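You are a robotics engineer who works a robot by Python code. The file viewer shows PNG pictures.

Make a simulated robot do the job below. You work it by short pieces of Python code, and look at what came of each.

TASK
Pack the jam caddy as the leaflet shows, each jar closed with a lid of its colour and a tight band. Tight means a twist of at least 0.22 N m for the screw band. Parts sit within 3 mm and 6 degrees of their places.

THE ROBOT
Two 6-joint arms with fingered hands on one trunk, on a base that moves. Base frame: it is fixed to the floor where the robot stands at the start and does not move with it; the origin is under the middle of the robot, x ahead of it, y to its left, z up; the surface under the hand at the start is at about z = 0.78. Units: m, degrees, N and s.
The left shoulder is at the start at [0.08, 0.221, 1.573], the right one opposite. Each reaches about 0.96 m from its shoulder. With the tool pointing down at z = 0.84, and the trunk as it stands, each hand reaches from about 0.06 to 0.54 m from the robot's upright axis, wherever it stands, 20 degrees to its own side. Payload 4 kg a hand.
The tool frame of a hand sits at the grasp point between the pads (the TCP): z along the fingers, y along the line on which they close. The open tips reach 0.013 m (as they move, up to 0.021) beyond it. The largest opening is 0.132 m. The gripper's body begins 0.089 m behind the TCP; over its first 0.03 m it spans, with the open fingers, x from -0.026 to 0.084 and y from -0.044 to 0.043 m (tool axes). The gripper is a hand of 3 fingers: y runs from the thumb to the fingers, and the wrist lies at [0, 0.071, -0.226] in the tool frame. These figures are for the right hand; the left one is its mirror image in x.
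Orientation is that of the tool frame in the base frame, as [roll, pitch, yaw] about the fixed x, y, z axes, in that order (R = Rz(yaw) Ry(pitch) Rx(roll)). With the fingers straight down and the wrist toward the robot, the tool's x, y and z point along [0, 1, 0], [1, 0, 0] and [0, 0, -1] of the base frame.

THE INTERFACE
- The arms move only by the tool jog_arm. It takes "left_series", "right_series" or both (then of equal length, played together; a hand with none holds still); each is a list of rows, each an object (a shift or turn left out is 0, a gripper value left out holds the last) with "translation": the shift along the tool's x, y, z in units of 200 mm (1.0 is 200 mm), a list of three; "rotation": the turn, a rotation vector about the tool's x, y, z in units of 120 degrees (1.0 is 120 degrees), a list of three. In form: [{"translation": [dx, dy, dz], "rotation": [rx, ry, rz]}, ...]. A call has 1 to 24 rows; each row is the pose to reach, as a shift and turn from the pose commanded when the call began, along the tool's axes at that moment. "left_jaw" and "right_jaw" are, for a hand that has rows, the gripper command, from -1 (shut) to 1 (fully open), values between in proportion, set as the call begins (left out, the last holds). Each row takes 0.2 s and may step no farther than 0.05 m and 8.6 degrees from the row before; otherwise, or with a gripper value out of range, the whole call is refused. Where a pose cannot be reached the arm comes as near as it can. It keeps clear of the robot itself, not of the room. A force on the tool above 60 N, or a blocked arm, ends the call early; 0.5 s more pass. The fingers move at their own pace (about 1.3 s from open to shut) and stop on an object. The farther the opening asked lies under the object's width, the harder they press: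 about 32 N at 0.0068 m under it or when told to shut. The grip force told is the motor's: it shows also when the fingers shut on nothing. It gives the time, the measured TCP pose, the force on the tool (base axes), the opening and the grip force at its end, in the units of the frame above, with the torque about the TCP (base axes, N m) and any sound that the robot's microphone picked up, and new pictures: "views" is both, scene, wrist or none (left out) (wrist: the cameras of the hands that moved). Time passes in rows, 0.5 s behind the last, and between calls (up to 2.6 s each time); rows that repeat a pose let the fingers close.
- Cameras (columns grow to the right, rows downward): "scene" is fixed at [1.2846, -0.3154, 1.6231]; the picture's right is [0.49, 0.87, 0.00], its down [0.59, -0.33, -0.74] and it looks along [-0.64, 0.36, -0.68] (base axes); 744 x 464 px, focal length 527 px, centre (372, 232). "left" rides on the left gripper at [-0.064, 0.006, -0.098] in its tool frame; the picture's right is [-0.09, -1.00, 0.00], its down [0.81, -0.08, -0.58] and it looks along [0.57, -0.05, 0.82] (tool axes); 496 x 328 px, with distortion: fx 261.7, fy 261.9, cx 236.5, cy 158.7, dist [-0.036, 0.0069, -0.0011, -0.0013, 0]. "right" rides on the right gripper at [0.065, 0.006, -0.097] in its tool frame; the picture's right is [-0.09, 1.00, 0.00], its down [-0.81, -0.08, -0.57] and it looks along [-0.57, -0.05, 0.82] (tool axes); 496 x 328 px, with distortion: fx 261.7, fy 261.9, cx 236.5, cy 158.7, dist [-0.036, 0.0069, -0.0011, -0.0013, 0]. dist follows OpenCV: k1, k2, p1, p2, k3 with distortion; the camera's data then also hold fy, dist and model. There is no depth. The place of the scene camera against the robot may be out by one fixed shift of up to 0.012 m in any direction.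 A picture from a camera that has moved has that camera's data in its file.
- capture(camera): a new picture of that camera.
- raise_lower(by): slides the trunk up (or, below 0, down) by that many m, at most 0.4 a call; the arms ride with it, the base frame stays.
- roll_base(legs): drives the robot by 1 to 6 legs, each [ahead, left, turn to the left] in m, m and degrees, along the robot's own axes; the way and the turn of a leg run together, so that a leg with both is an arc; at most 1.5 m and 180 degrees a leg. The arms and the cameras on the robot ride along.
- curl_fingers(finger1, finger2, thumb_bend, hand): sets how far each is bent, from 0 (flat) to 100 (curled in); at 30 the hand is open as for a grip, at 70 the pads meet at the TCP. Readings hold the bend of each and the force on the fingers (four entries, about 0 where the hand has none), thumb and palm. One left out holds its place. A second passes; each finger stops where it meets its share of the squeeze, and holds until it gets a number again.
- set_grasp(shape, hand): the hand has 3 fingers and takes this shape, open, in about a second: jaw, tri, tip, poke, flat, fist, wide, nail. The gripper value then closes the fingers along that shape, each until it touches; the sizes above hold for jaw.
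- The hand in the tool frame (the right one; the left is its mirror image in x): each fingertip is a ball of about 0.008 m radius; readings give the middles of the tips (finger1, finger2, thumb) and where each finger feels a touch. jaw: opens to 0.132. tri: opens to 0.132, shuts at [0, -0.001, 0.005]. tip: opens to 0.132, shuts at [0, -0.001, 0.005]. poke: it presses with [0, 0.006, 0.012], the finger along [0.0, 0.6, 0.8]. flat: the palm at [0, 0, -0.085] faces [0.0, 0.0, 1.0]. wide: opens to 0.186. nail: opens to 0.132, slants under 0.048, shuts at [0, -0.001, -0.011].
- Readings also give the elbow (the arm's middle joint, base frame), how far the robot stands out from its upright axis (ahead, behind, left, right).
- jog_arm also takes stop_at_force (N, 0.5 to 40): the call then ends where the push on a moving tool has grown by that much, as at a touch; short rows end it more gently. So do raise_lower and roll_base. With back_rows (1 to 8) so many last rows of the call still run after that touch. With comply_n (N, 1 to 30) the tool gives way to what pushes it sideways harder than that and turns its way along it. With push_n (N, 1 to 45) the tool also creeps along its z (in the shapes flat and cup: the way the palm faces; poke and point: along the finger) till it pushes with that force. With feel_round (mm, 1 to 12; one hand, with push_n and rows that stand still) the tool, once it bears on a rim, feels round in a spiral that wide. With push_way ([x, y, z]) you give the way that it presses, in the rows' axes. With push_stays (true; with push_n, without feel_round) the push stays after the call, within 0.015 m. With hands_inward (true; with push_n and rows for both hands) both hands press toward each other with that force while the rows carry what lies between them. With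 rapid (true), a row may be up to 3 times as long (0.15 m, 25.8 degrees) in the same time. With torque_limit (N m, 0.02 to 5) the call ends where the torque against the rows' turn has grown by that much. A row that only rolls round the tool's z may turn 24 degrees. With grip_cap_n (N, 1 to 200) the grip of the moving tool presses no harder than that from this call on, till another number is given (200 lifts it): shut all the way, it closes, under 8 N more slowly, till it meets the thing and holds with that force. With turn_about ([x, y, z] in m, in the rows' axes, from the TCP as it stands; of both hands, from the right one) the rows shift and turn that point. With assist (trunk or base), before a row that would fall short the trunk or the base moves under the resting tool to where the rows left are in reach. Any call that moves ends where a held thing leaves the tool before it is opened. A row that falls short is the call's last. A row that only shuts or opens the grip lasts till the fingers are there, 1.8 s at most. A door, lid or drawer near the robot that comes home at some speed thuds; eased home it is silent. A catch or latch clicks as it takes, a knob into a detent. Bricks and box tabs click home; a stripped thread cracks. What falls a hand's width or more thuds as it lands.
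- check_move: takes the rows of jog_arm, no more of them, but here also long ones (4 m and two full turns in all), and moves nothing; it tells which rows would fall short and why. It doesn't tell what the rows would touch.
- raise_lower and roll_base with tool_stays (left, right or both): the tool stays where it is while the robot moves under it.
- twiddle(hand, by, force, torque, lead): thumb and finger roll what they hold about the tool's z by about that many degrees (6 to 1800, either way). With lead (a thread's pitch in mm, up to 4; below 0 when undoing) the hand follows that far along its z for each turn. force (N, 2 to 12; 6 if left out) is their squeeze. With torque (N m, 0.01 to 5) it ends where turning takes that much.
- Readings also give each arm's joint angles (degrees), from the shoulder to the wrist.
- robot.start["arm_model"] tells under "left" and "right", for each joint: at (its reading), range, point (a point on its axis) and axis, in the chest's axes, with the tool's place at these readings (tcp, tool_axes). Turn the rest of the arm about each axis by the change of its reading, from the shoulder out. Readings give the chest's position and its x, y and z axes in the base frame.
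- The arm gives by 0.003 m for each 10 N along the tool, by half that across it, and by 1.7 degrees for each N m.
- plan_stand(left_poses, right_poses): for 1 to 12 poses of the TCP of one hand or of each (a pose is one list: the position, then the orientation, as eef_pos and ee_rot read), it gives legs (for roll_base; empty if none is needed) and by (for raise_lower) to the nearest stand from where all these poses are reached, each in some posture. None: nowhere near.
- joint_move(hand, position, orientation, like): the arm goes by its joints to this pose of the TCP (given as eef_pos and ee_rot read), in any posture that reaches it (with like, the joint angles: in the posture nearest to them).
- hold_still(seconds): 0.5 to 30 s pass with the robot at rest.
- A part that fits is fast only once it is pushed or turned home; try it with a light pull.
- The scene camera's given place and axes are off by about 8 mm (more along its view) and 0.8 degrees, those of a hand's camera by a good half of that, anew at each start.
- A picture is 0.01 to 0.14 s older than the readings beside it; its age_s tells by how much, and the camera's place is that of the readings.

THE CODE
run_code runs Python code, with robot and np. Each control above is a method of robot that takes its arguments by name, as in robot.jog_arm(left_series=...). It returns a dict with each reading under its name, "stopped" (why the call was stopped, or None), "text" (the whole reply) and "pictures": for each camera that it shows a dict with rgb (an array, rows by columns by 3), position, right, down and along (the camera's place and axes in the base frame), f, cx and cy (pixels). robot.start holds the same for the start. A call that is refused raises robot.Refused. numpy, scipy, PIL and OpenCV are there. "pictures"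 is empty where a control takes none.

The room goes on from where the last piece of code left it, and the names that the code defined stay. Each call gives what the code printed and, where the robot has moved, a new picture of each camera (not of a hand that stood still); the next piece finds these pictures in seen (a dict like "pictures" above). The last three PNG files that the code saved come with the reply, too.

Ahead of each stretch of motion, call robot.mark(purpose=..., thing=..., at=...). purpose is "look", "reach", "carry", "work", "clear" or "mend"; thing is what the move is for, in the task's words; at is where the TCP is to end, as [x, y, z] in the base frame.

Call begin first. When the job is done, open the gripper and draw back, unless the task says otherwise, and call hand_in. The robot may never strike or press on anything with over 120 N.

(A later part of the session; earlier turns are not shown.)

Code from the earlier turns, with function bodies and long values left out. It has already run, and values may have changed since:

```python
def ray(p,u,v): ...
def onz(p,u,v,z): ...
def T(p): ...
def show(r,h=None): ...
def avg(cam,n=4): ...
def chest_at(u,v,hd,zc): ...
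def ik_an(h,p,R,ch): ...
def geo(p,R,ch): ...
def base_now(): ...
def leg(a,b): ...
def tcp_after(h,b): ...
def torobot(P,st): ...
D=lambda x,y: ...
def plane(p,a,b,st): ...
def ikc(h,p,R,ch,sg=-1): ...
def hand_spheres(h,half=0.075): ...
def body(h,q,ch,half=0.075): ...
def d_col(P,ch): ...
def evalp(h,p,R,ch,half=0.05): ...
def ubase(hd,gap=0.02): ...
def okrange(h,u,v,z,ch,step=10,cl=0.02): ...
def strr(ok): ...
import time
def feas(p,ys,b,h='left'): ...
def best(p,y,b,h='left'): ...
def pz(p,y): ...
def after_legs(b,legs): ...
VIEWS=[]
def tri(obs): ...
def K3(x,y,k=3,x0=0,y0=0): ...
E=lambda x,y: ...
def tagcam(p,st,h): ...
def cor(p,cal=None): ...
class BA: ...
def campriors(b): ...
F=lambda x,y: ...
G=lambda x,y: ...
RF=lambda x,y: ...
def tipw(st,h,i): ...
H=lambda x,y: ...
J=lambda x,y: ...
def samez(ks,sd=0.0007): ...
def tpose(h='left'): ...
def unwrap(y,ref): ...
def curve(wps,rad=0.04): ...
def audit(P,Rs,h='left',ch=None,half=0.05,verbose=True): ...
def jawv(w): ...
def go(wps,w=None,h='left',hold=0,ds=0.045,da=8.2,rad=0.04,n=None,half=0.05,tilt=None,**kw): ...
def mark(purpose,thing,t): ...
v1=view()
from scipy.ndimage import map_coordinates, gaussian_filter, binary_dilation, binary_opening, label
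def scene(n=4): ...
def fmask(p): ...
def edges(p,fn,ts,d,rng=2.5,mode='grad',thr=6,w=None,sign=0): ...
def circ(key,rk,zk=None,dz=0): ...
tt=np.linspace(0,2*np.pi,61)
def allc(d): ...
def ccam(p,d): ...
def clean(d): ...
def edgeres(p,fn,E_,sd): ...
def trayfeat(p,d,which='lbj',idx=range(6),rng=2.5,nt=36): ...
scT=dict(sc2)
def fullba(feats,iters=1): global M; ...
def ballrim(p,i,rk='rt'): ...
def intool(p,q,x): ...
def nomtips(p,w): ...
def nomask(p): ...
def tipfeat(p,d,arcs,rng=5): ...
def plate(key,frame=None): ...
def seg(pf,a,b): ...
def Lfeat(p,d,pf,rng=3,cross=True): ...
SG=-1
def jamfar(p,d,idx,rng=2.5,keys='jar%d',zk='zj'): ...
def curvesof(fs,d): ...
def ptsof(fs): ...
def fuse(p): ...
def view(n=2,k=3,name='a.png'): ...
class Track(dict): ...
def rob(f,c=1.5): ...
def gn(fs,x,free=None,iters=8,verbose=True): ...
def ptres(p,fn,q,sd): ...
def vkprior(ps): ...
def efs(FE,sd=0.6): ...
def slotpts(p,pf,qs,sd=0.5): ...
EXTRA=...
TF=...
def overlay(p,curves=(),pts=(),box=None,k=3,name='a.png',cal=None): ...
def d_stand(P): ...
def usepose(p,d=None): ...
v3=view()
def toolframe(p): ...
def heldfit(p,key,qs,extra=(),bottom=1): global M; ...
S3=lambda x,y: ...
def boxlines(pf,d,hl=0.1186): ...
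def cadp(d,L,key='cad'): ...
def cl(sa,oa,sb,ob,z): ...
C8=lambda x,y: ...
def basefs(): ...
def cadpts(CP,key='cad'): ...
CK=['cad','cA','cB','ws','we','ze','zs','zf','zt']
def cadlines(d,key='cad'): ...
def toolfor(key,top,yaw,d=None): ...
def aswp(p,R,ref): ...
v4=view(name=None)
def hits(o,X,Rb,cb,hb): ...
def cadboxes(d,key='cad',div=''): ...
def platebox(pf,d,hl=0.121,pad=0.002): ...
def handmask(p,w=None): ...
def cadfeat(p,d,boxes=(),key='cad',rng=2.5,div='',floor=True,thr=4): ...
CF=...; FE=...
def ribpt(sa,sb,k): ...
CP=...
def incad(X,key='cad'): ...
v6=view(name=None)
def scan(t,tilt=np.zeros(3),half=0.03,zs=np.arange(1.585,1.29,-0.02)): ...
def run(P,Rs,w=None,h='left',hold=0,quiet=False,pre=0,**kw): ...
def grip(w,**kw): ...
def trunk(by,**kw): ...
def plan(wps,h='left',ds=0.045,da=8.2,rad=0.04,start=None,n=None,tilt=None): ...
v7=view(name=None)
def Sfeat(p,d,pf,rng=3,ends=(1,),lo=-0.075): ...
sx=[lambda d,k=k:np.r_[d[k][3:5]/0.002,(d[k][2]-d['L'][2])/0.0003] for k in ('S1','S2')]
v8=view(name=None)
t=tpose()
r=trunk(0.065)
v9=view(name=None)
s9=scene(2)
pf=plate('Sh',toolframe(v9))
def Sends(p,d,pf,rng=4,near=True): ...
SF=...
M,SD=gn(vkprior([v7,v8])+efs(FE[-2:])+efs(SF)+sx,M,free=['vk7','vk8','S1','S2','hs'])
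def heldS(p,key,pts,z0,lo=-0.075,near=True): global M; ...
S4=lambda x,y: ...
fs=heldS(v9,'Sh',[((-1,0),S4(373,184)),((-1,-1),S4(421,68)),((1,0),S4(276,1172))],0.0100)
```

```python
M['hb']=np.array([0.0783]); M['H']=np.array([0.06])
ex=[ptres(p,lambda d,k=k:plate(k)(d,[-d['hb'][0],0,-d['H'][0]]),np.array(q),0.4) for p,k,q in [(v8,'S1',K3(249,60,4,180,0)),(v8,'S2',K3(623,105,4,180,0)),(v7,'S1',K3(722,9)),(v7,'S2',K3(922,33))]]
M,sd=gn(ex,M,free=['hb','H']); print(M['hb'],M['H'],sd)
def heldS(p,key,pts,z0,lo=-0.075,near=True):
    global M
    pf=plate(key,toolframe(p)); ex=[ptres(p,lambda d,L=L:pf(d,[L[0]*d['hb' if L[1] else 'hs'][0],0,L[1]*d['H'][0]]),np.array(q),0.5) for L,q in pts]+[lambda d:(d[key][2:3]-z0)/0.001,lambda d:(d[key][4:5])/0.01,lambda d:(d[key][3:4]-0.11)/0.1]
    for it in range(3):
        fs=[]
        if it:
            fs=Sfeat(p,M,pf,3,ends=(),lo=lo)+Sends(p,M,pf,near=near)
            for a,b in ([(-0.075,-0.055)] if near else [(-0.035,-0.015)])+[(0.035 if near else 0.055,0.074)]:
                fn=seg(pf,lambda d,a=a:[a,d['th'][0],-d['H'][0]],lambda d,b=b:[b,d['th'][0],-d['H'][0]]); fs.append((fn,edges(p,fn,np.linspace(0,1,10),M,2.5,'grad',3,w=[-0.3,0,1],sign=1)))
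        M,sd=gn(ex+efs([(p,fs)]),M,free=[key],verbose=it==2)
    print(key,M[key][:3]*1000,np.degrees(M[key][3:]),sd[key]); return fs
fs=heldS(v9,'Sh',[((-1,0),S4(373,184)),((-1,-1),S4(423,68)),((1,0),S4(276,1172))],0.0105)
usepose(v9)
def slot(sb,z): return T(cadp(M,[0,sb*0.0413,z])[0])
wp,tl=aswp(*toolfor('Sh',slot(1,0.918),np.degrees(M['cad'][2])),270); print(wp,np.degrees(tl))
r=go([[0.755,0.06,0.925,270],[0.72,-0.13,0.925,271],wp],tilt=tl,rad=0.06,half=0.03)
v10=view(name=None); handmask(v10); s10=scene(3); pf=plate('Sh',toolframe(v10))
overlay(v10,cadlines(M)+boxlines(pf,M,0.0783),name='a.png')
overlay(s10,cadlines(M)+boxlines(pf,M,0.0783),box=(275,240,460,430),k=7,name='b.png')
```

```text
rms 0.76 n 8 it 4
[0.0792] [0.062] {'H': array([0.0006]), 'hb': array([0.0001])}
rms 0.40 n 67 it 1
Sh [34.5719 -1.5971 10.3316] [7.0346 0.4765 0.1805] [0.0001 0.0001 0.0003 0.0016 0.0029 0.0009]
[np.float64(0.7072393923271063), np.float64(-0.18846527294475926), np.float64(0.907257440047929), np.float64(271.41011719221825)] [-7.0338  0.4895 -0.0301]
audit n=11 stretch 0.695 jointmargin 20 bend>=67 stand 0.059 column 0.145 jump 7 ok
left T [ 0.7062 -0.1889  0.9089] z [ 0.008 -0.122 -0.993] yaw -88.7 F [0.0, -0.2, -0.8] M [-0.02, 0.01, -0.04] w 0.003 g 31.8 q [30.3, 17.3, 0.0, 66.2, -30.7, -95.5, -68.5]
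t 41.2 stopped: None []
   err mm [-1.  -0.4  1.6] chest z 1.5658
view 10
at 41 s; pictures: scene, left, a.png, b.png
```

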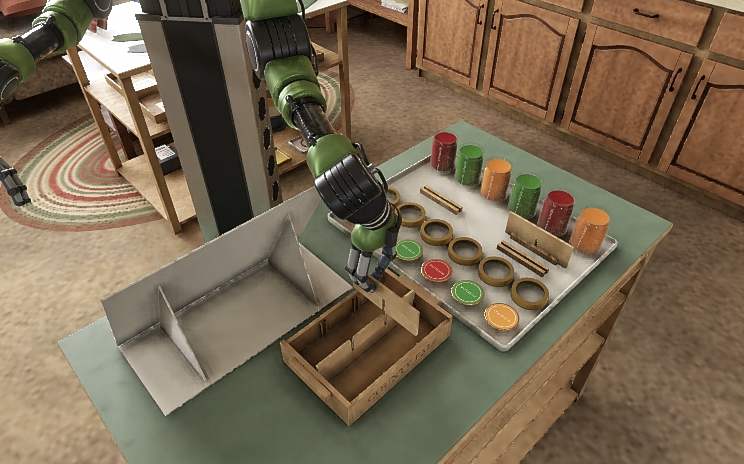

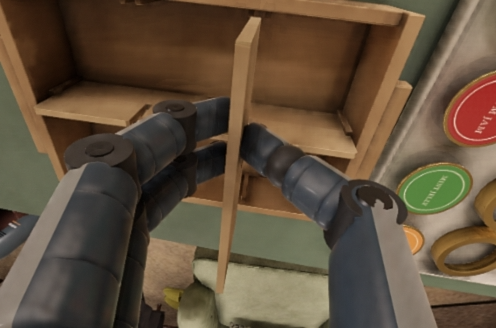

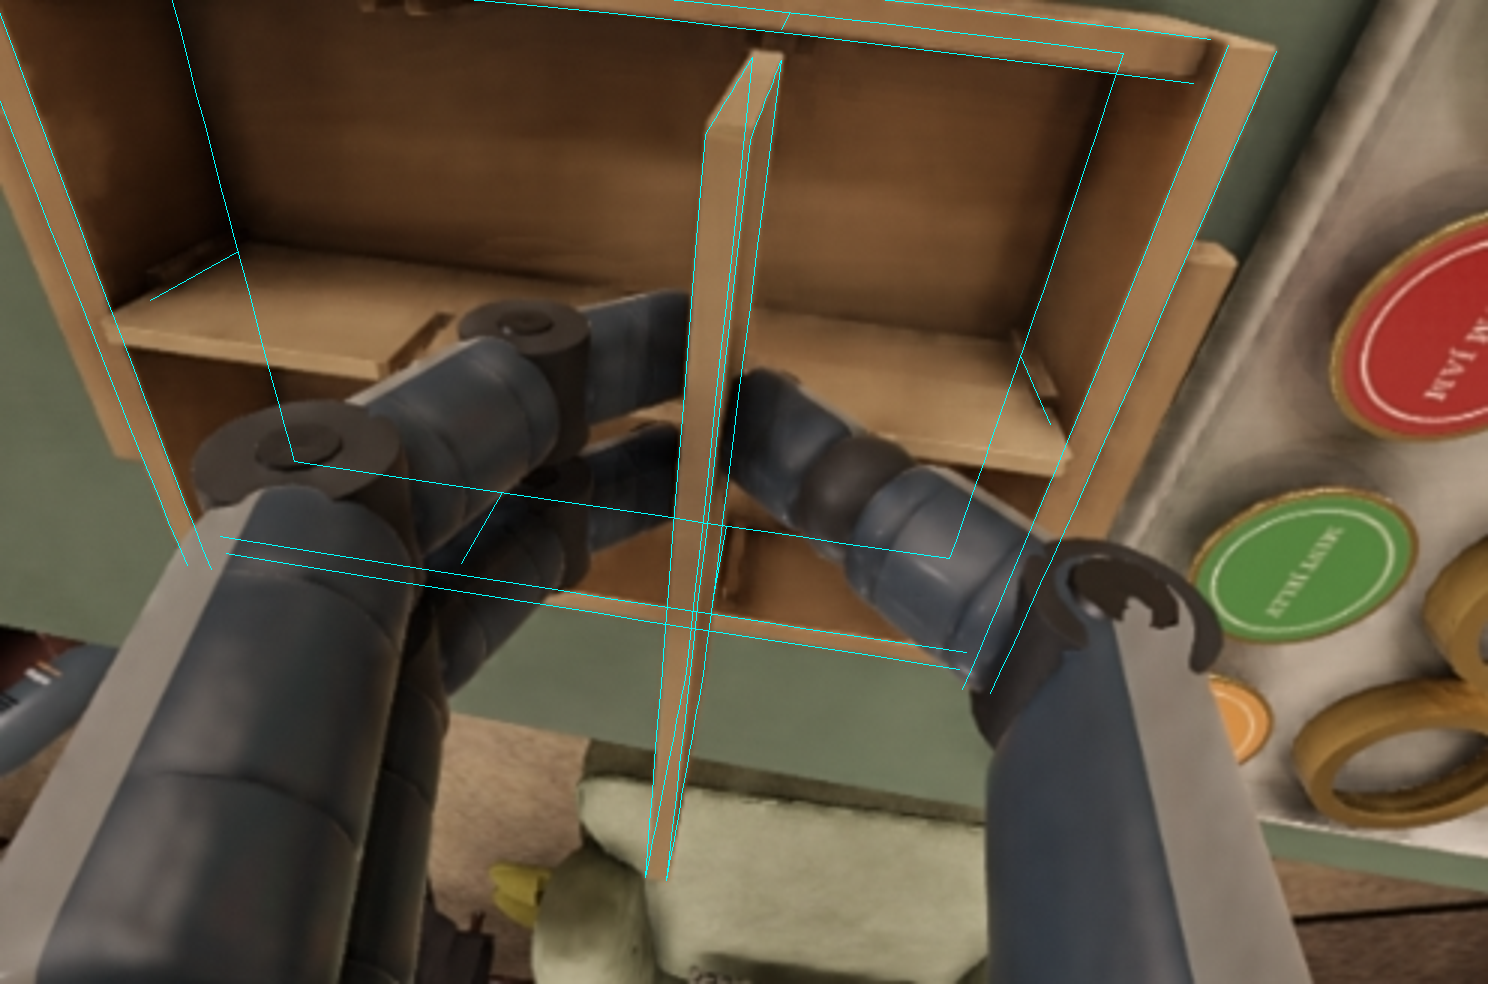

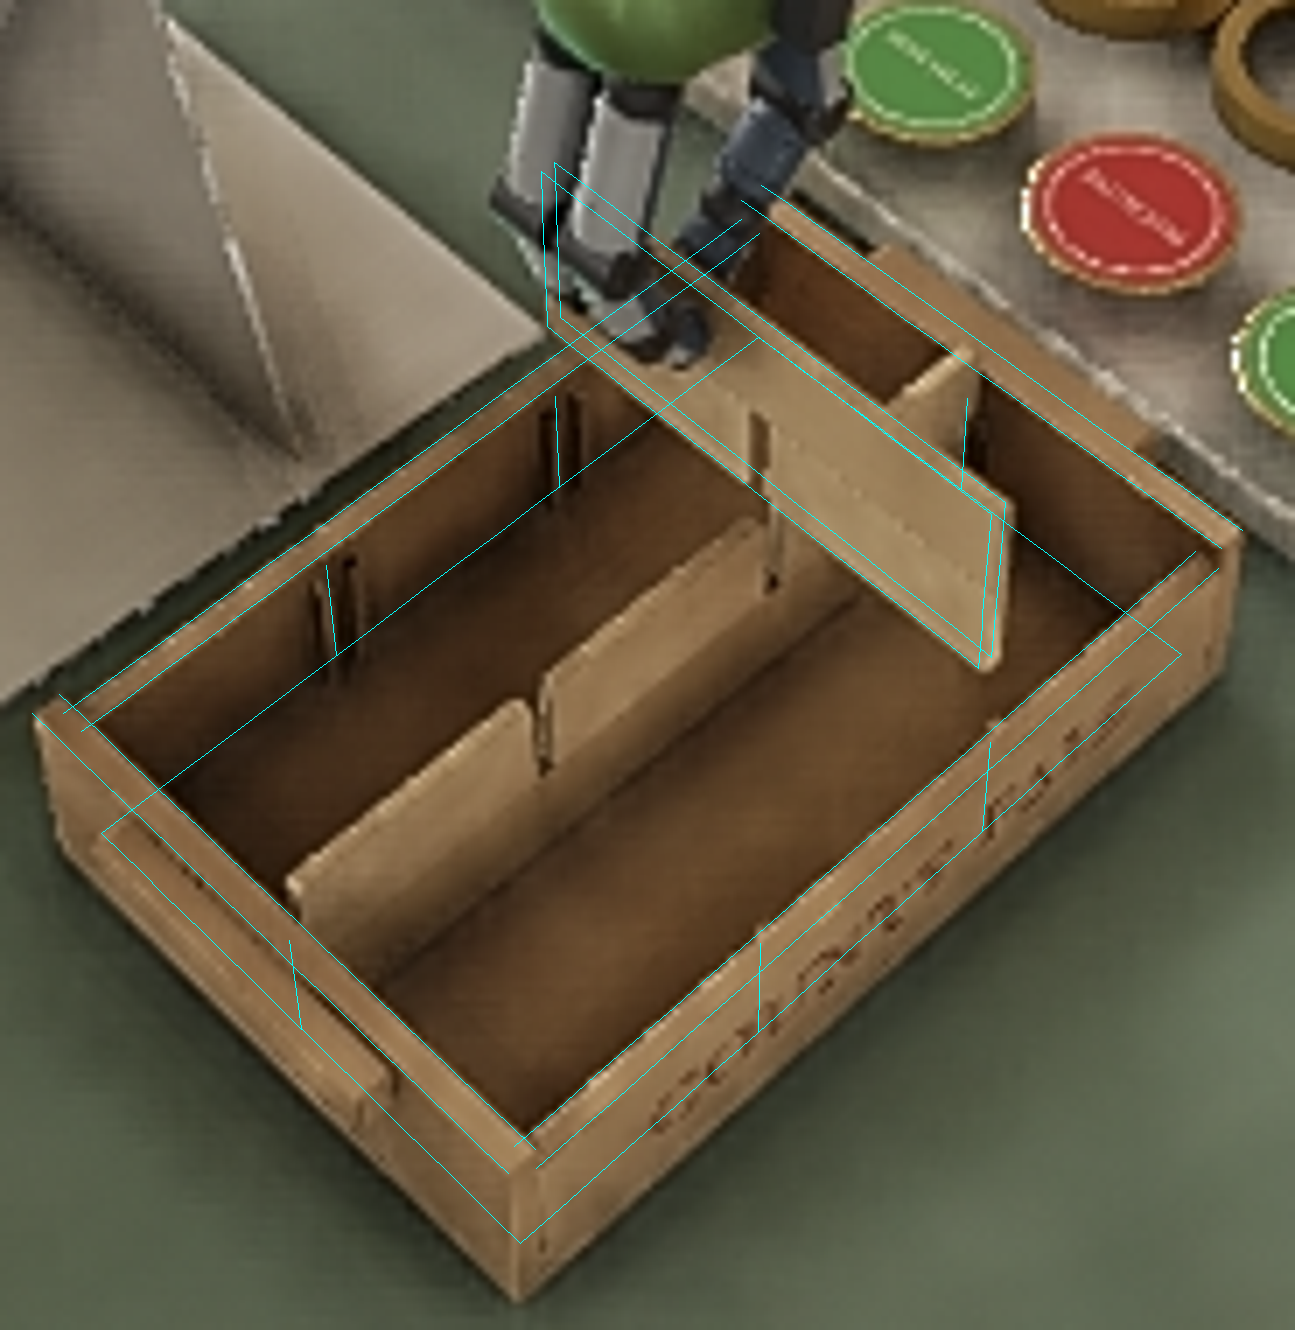

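```python
M['zf']=np.array([0.7863])
def cadplate(key):
    def fr(d,X):
        return cadp(d,X)
    return plate(key,fr)
M['Lc']=np.array([0,0,0.8483,0,0,np.pi/2])
def topfeat(p,d,pf,spans,boxes=(),rng=3,n=12):
    out=[]; o=ccam(p,dict(d))['position']
    for sg in (1,-1):
        for a,b in spans:
            fn=seg(pf,lambda d,a=a,sg=sg:[a,sg*d['th'][0],0],lambda d,b=b,sg=sg:[b,sg*d['th'][0],0]); ts=np.linspace(0,1,n); ok=np.ones(n,bool)
            for B_ in boxes: ok&=~hits(o,fn(d,ts),*B_)
            if ok.sum()>1: out.append((fn,edges(p,fn,ts[ok],d,rng,'grad',3)))
    return [(f,e) for f,e in out if len(e[0])]
LSP=[(-0.116,-0.05),(-0.033,0.033),(0.05,0.116)]
hb=[platebox(plate('Sh',toolframe(v10)),M,0.08)]
handmask(v6); CF.append((v6,cadfeat(v6,M,[platebox(plate('Lh',toolframe(v6)),M)],rng=2.5)))
FE.append((v9,trayfeat(v9,M,'lb',rng=3,nt=50))); FE.append((v10,trayfeat(v10,M,'lb',rng=3,nt=50)))
CF.append((v10,cadfeat(v10,M,hb,div='L')))
LF=[(v10,topfeat(v10,M,cadplate('Lc'),LSP,hb,rng=2))]
lx=[lambda d:np.r_[d['Lc'][1]/0.0005,(d['Lc'][2]-0.8483)/0.0003,d['Lc'][3:5]/0.001]]
CP=[c for c in CP if not (c[0] is v4 and c[2][1]>250 and c[2][1]<253)]
def allfs(): return basefs()+EXTRA+vkprior(VIEWS)+efs(FE)+efs(TF,2.5)+efs(CF,0.8)+cadpts(CP)+efs(SF)+sx+efs(LF,0.8)+lx
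t0=time.time(); M,SD=gn(allfs(),M,iters=4); print(time.time()-t0)
for k in ['scene','left','vk10','Lc','L','zl','zb','zj']+CK: print(k,M[k],SD.get(k))
fs=heldS(v10,'Sh',[((-1,0),K3(728,138)),((-1,-1),K3(767,52)),((1,0),K3(656,880))],0.0105)
pf=plate('Sh',toolframe(v10)); print(incad(pf(M,[[0.079,0,-0.062],[-0.079,0,-0.062],[0,0,0]]))*1000)
overlay(v10,cadlines(M)+curvesof(LF[0][1],M),ptsof(LF[0][1]+CF[-1][1]+fs),name='a.png')
```

```text
rms 0.48 n 2706 it 3
3.09517502784729
scene [ 0.0016  0.0167  0.0085  0.002  -0.0049  0.0012] [0.0015 0.0013 0.0011 0.0012 0.0013 0.0009]
left [ 0.0015  0.0027 -0.0003 -0.0075 -0.0064 -0.0023] [0.0003 0.0003 0.0005 0.0007 0.001  0.0008]
vk10 [ 0.0004  0.0001  0.0001  0.0003 -0.0003 -0.0006] [0.0003 0.0003 0.0002 0.0008 0.0009 0.0007]
Lc [ 0.0002  0.      0.8483 -0.      0.      1.5663] [0.0004 0.0005 0.0003 0.001  0.001  0.0021]
L [ 0.5514  0.1879  0.8483 -0.      0.0006 -0.0017] [0.0003 0.0003 0.0006 0.001  0.0019 0.0013]
zl [0.8024] [0.0006]
zb [0.8023] [0.0006]
zj [0.8753] [0.0006]
cad [ 0.7428 -0.2293  0.0277] [0.0003 0.0003 0.0011]
cA [0.0805] [0.0001]
cB [0.1217] [0.0002]
ws [0.0076] [0.0001]
we [0.0085] [0.0001]
ze [0.8405] [0.0006]
zs [0.8324] [0.0006]
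zf [0.7855] [0.0022]
zt [0.7806] [0.0008]
rms 0.77 n 57 it 2
Sh [34.4648 -1.3412 10.2201] [7.0339 0.2507 0.1884] [0.0002 0.0001 0.0003 0.003  0.0033 0.001 ]
[[ 78.9075  40.4684 857.3713]
 [-79.091   41.1453 857.2561]
 [ -0.137   40.7859 919.3137]]
at 41 s; pictures: a.png
```

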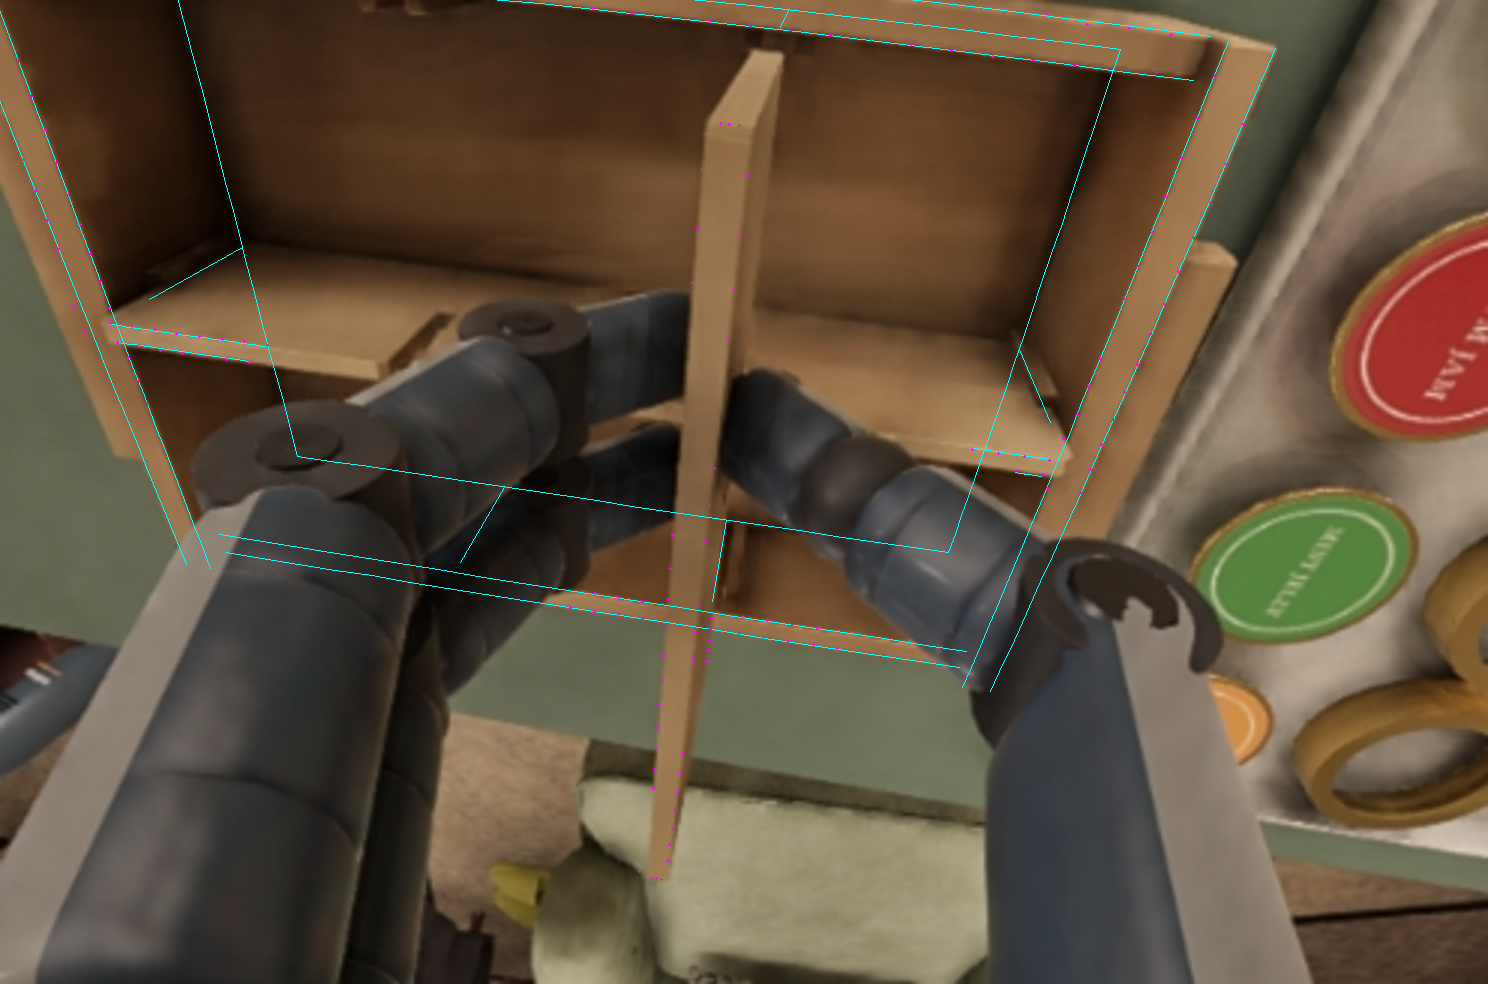

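```python
usepose(v10)
wp,tl=aswp(*toolfor('Sh',slot(1,0.844),np.degrees(M['cad'][2])),270)
w0=list(wp); w0[2]=tpose()[2]-0.005
r=go([w0,wp],tilt=tl,rad=0.003,half=0.03,ds=0.008,stop_at_force=5)
v11=view(name=None); handmask(v11); pf=plate('Sh',toolframe(v11))
print(incad(pf(M,[[0.079,0,-0.062],[-0.079,0,-0.062],[0,0,0]]))*1000)
overlay(v11,cadlines(M)+boxlines(pf,M,0.0783),name='a.png')
```

```text
audit n=12 stretch 0.698 jointmargin 20 bend>=80 stand 0.041 column 0.146 jump 3 ok
left T [ 0.7067 -0.1886  0.8377] z [ 0.006 -0.122 -0.993] yaw -88.2 F [-0.4, 0.1, 1.1] M [0.01, 0.03, 0.01] w 0.0023 g 31.4 q [30.2, 23.0, 0.0, 45.0, -30.8, -82.4, -60.1]
t 45.3 stopped: stopped in row 12 (left hand): the force on the tool changed by as much as was asked; the commanded pose now lies on the row's line, as far along as the tool got []
   err mm [-0.6  0.2  4.2] chest z 1.5658
view 11
[[ 78.6169  41.8684 786.0315]
 [-79.38    40.9336 786.3673]
 [ -0.2497  41.3825 848.1993]]
at 45 s; pictures: scene, left, a.png
```

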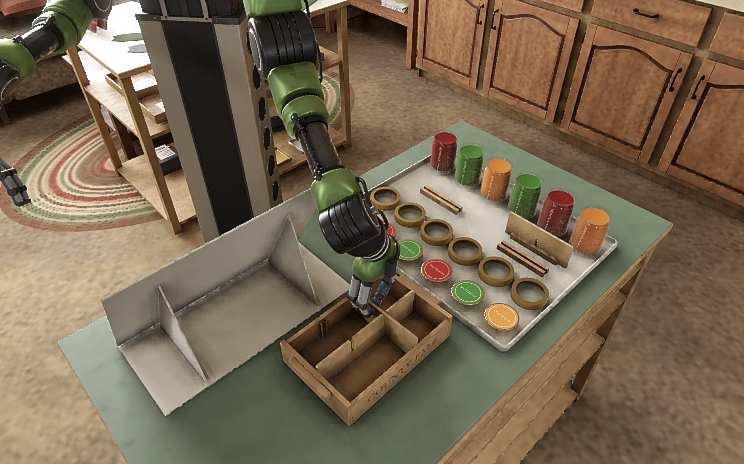

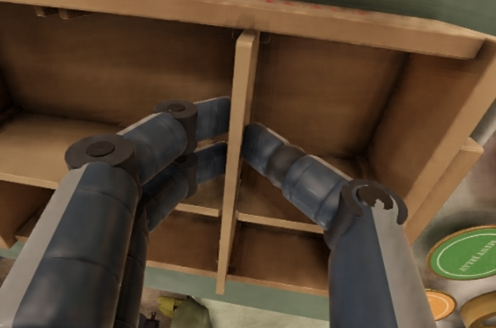

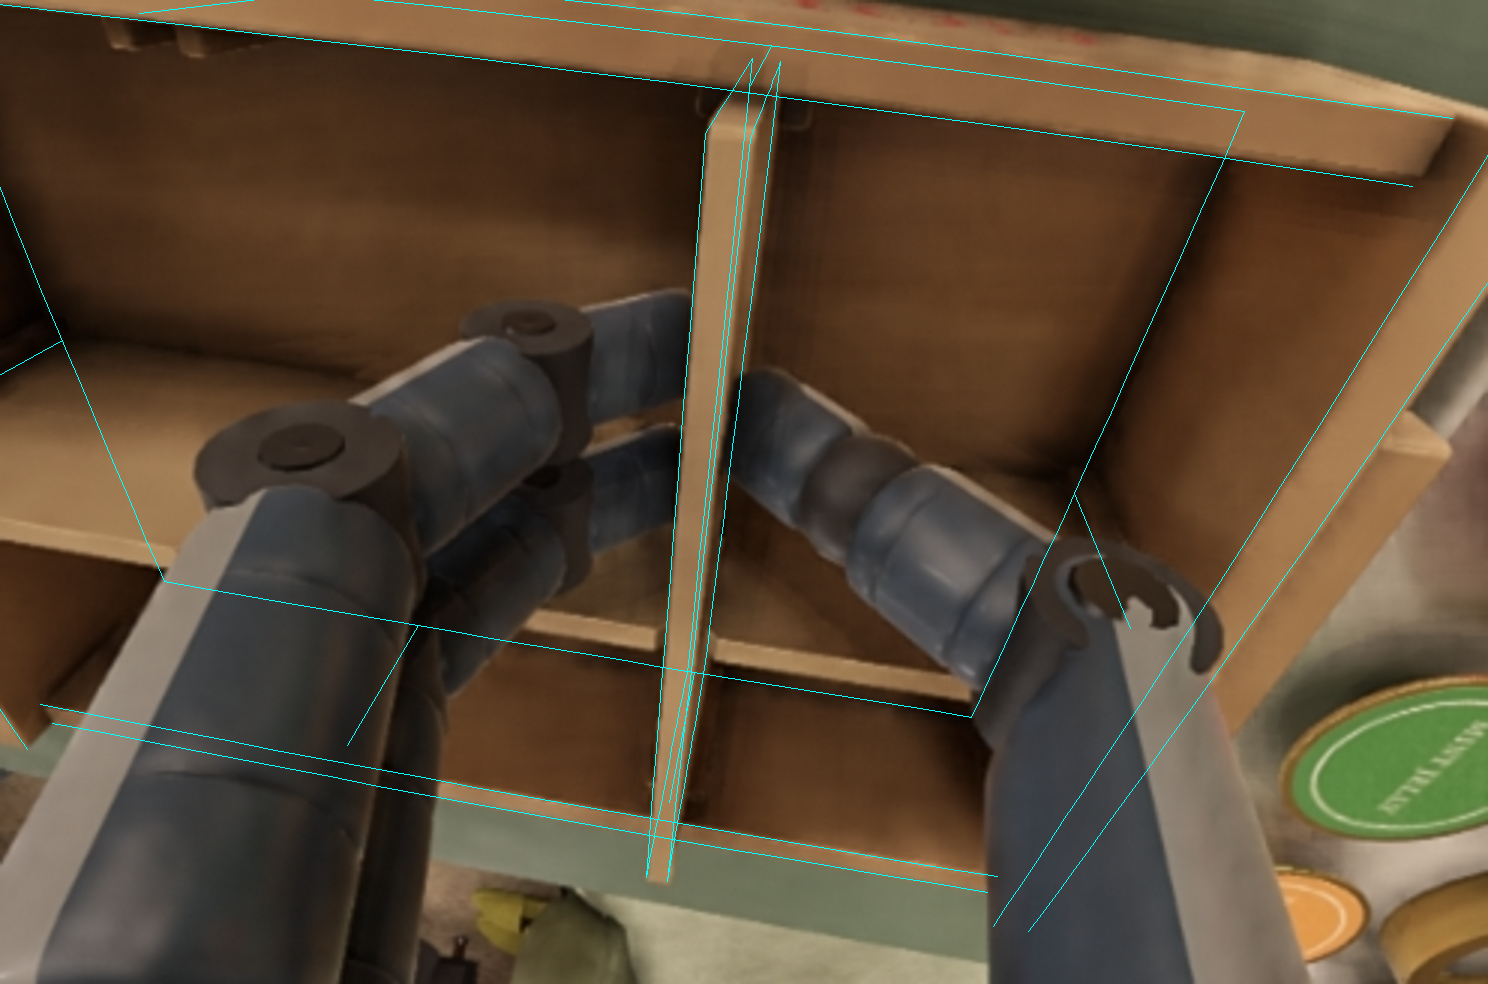

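```python
def cc(k,r_,z): return circ(k,r_,None)({k:np.r_[M[k][:2],z]},tt)
def enh(p,lo=None):
    q=dict(p); a=p['rgb'].astype(float); b=gaussian_filter(a,(4,4,0)); q['rgb']=np.clip(b+(a-b)*3.0,0,255).astype(np.uint8); return q
overlay(enh(v1),[cc('jar1',0.0325,0.884)[5:25],cc('jar1',0.036,0.787)[35:50]],box=(315,5,490,155),k=8,name='a.png')
overlay(enh(v7),[cc('jar4',0.0325,0.884)[55:]],box=(340,55,496,215),k=8,name='b.png')
overlay(enh(v3),[],box=(335,15,496,215),k=7,name='c.png')
```

```text
at 45 s; pictures: a.png, b.png, c.png
```

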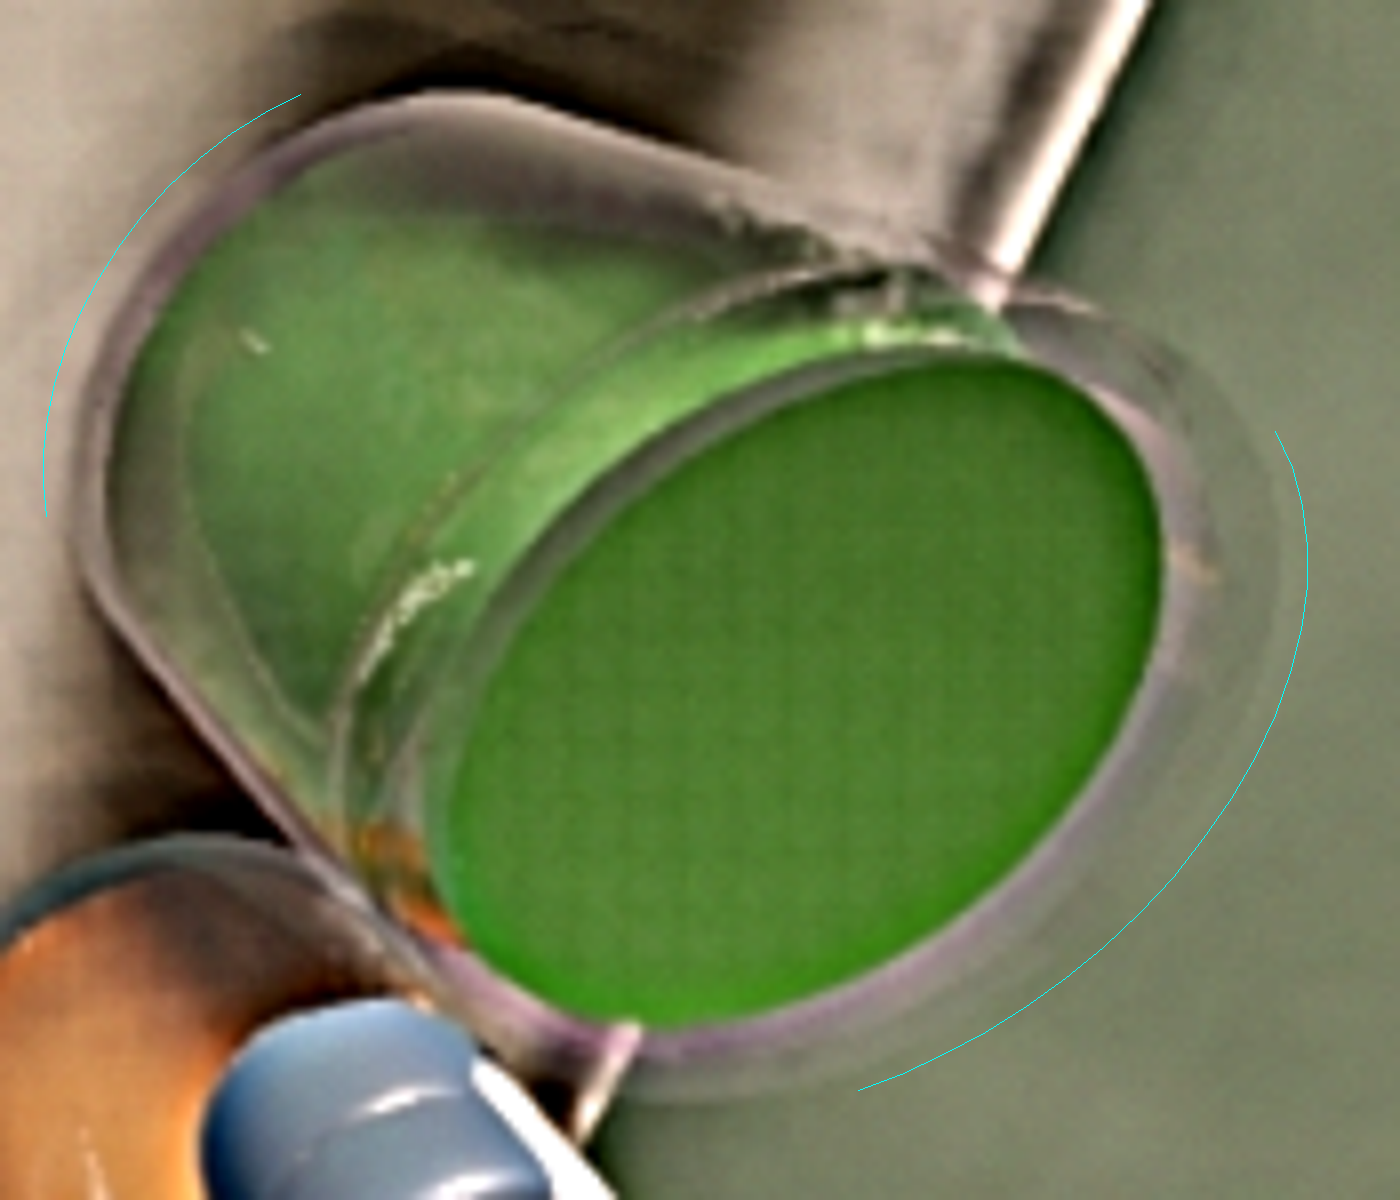

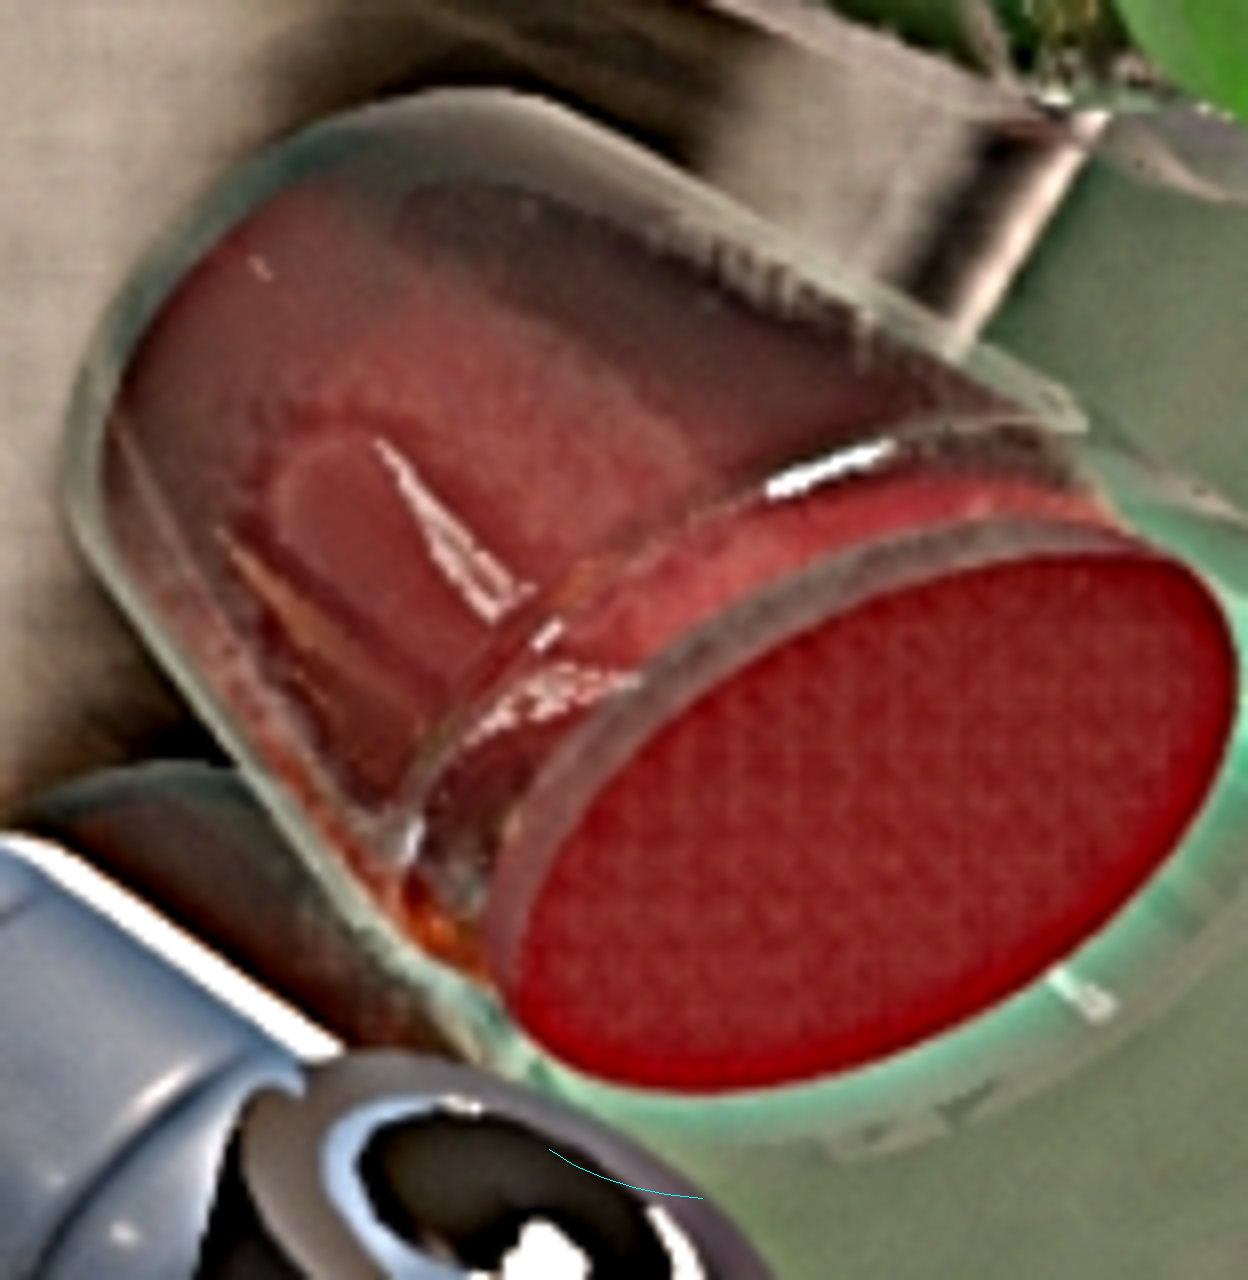

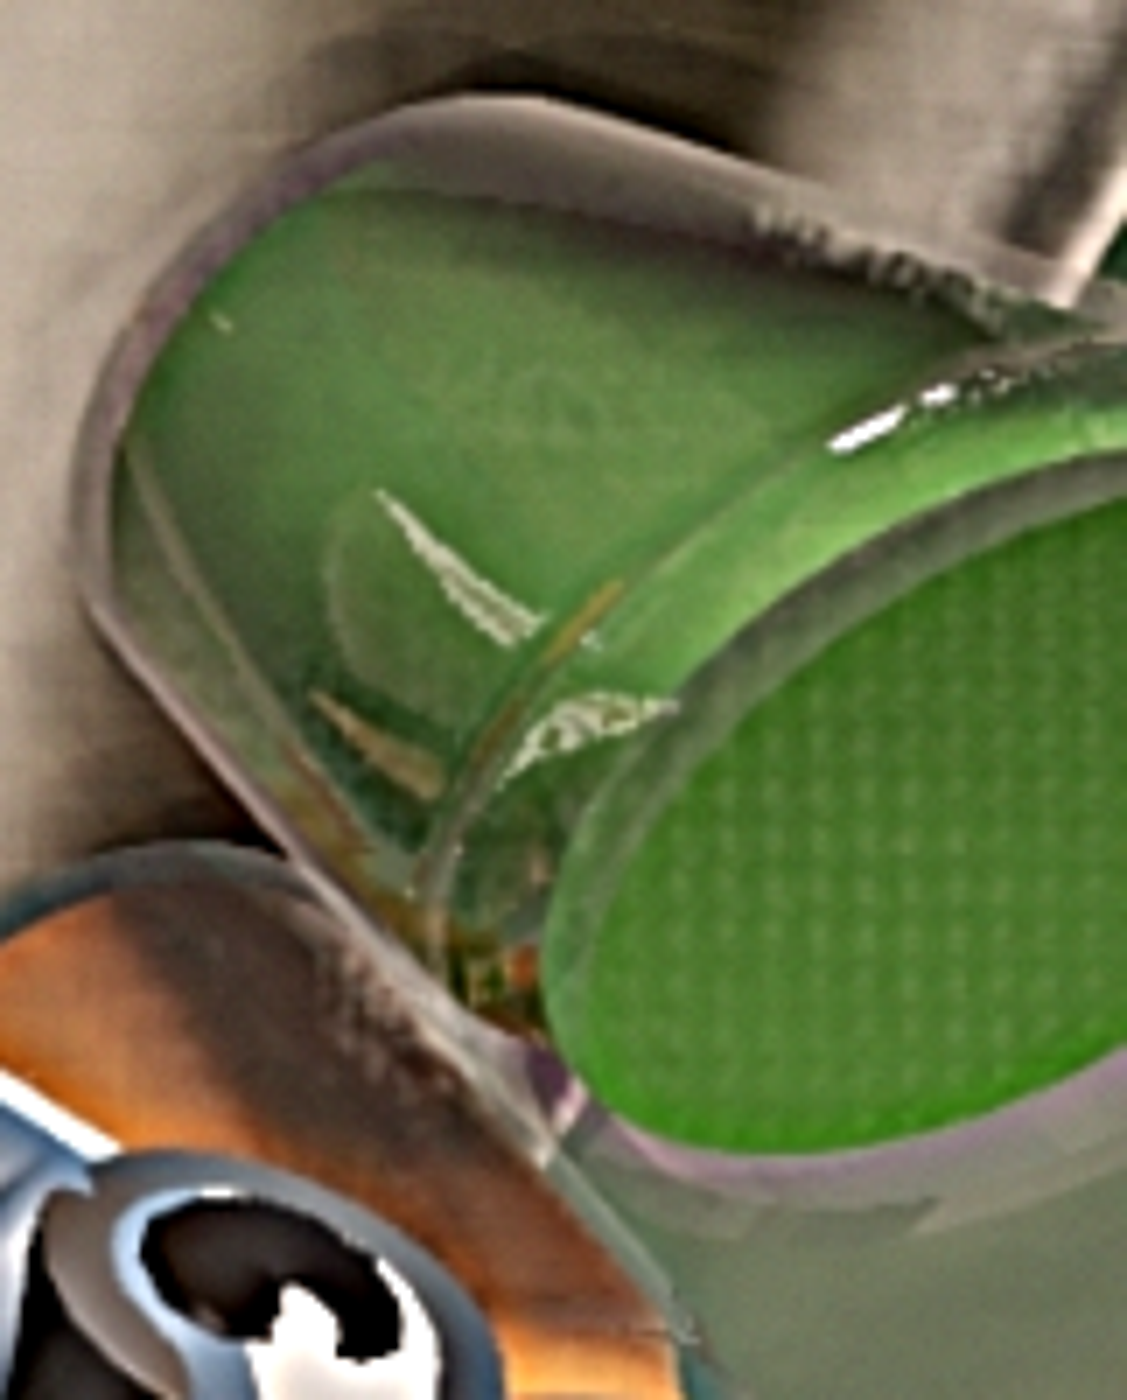

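```python
def axd(p,k,q):
    o,d=ray(ccam(p,dict(M)),*q); o=T(o); d=T(d); c=M[k][:2]; t=((c-o[:2])@d[:2])/(d[:2]@d[:2]); X=o+t*d; return round(np.linalg.norm(X[:2]-c)*1000,1),round(X[2],4)
print([axd(v1,'jar1',K3(*q,8,315,5)) for q in [(600,120),(750,168),(150,672),(250,785),(1050,295)]])
print([axd(v7,'jar4',K3(*q,8,340,55)) for q in [(700,175),(900,305),(200,695),(300,840),(1080,410),(420,965),(1150,480),(1230,520)]])
print([axd(v3,'jar1',K3(*q,7,335,15)) for q in [(700,140),(200,735),(450,1015),(560,1170),(690,1335)]])
for z in (0.881,0.883,0.885,0.887):
    print(z,[round(1000*np.linalg.norm(T(onz(ccam(p,dict(M)),*q,z))[:2]-M[k]),1) for p,k,q in [(v1,'jar1',K3(1285,560,8,315,5)),(v1,'jar1',K3(1200,800,8,315,5)),(v1,'jar1',K3(1000,1010,8,315,5)),(v1,'jar1',K3(720,1100,8,315,5)),(v1,'jar1',K3(1180,350,8,315,5)),(v1,'jar3',K3(1010,826)),(v1,'jar3',K3(1103,760)),(v1,'jar4',K3(940,932)),(v7,'jar4',K3(1200,990,8,340,55))]])
overlay(enh(scT),[cc('jar5',0.032,0.885),cc('jar1',0.032,0.885)],box=(425,120,625,260),k=7,name='a.png')
overlay(enh(v1),[cc('jar3',0.032,0.885),cc('jar4',0.032,0.885)],box=(265,165,385,328),k=8,name='b.png')
```

```text
[(np.float64(34.0), np.float64(0.8051)), (np.float64(34.0), np.float64(0.8329)), (np.float64(34.1), np.float64(0.8031)), (np.float64(33.5), np.float64(0.8352)), (np.float64(32.3), np.float64(0.8748))]
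[(np.float64(34.2), np.float64(0.81)), (np.float64(33.1), np.float64(0.8405)), (np.float64(32.9), np.float64(0.8189)), (np.float64(33.3), np.float64(0.8452)), (np.float64(33.0), np.float64(0.8617)), (np.float64(31.4), np.float64(0.8657)), (np.float64(31.4), np.float64(0.8706)), (np.float64(31.8), np.float64(0.8778))]
[(np.float64(34.0), np.float64(0.8095)), (np.float64(33.0), np.float64(0.8127)), (np.float64(32.1), np.float64(0.8632)), (np.float64(33.2), np.float64(0.8819)), (np.float64(33.5), np.float64(0.8985))]
0.881 [np.float64(33.0), np.float64(33.0), np.float64(34.3), np.float64(32.7), np.float64(32.4), np.float64(33.4), np.float64(32.2), np.float64(30.4), np.float64(33.9)]
0.883 [np.float64(31.6), np.float64(31.0), np.float64(32.2), np.float64(31.3), np.float64(32.1), np.float64(29.7), np.float64(31.4), np.float64(25.7), np.float64(31.0)]
0.885 [np.float64(30.4), np.float64(29.1), np.float64(30.1), np.float64(30.0), np.float64(31.9), np.float64(26.0), np.float64(30.9), np.float64(21.0), np.float64(28.0)]
0.887 [np.float64(29.1), np.float64(27.1), np.float64(28.1), np.float64(28.7), np.float64(31.8), np.float64(22.3), np.float64(30.8), np.float64(16.4), np.float64(25.1)]
at 45 s; pictures: a.png, b.png
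```

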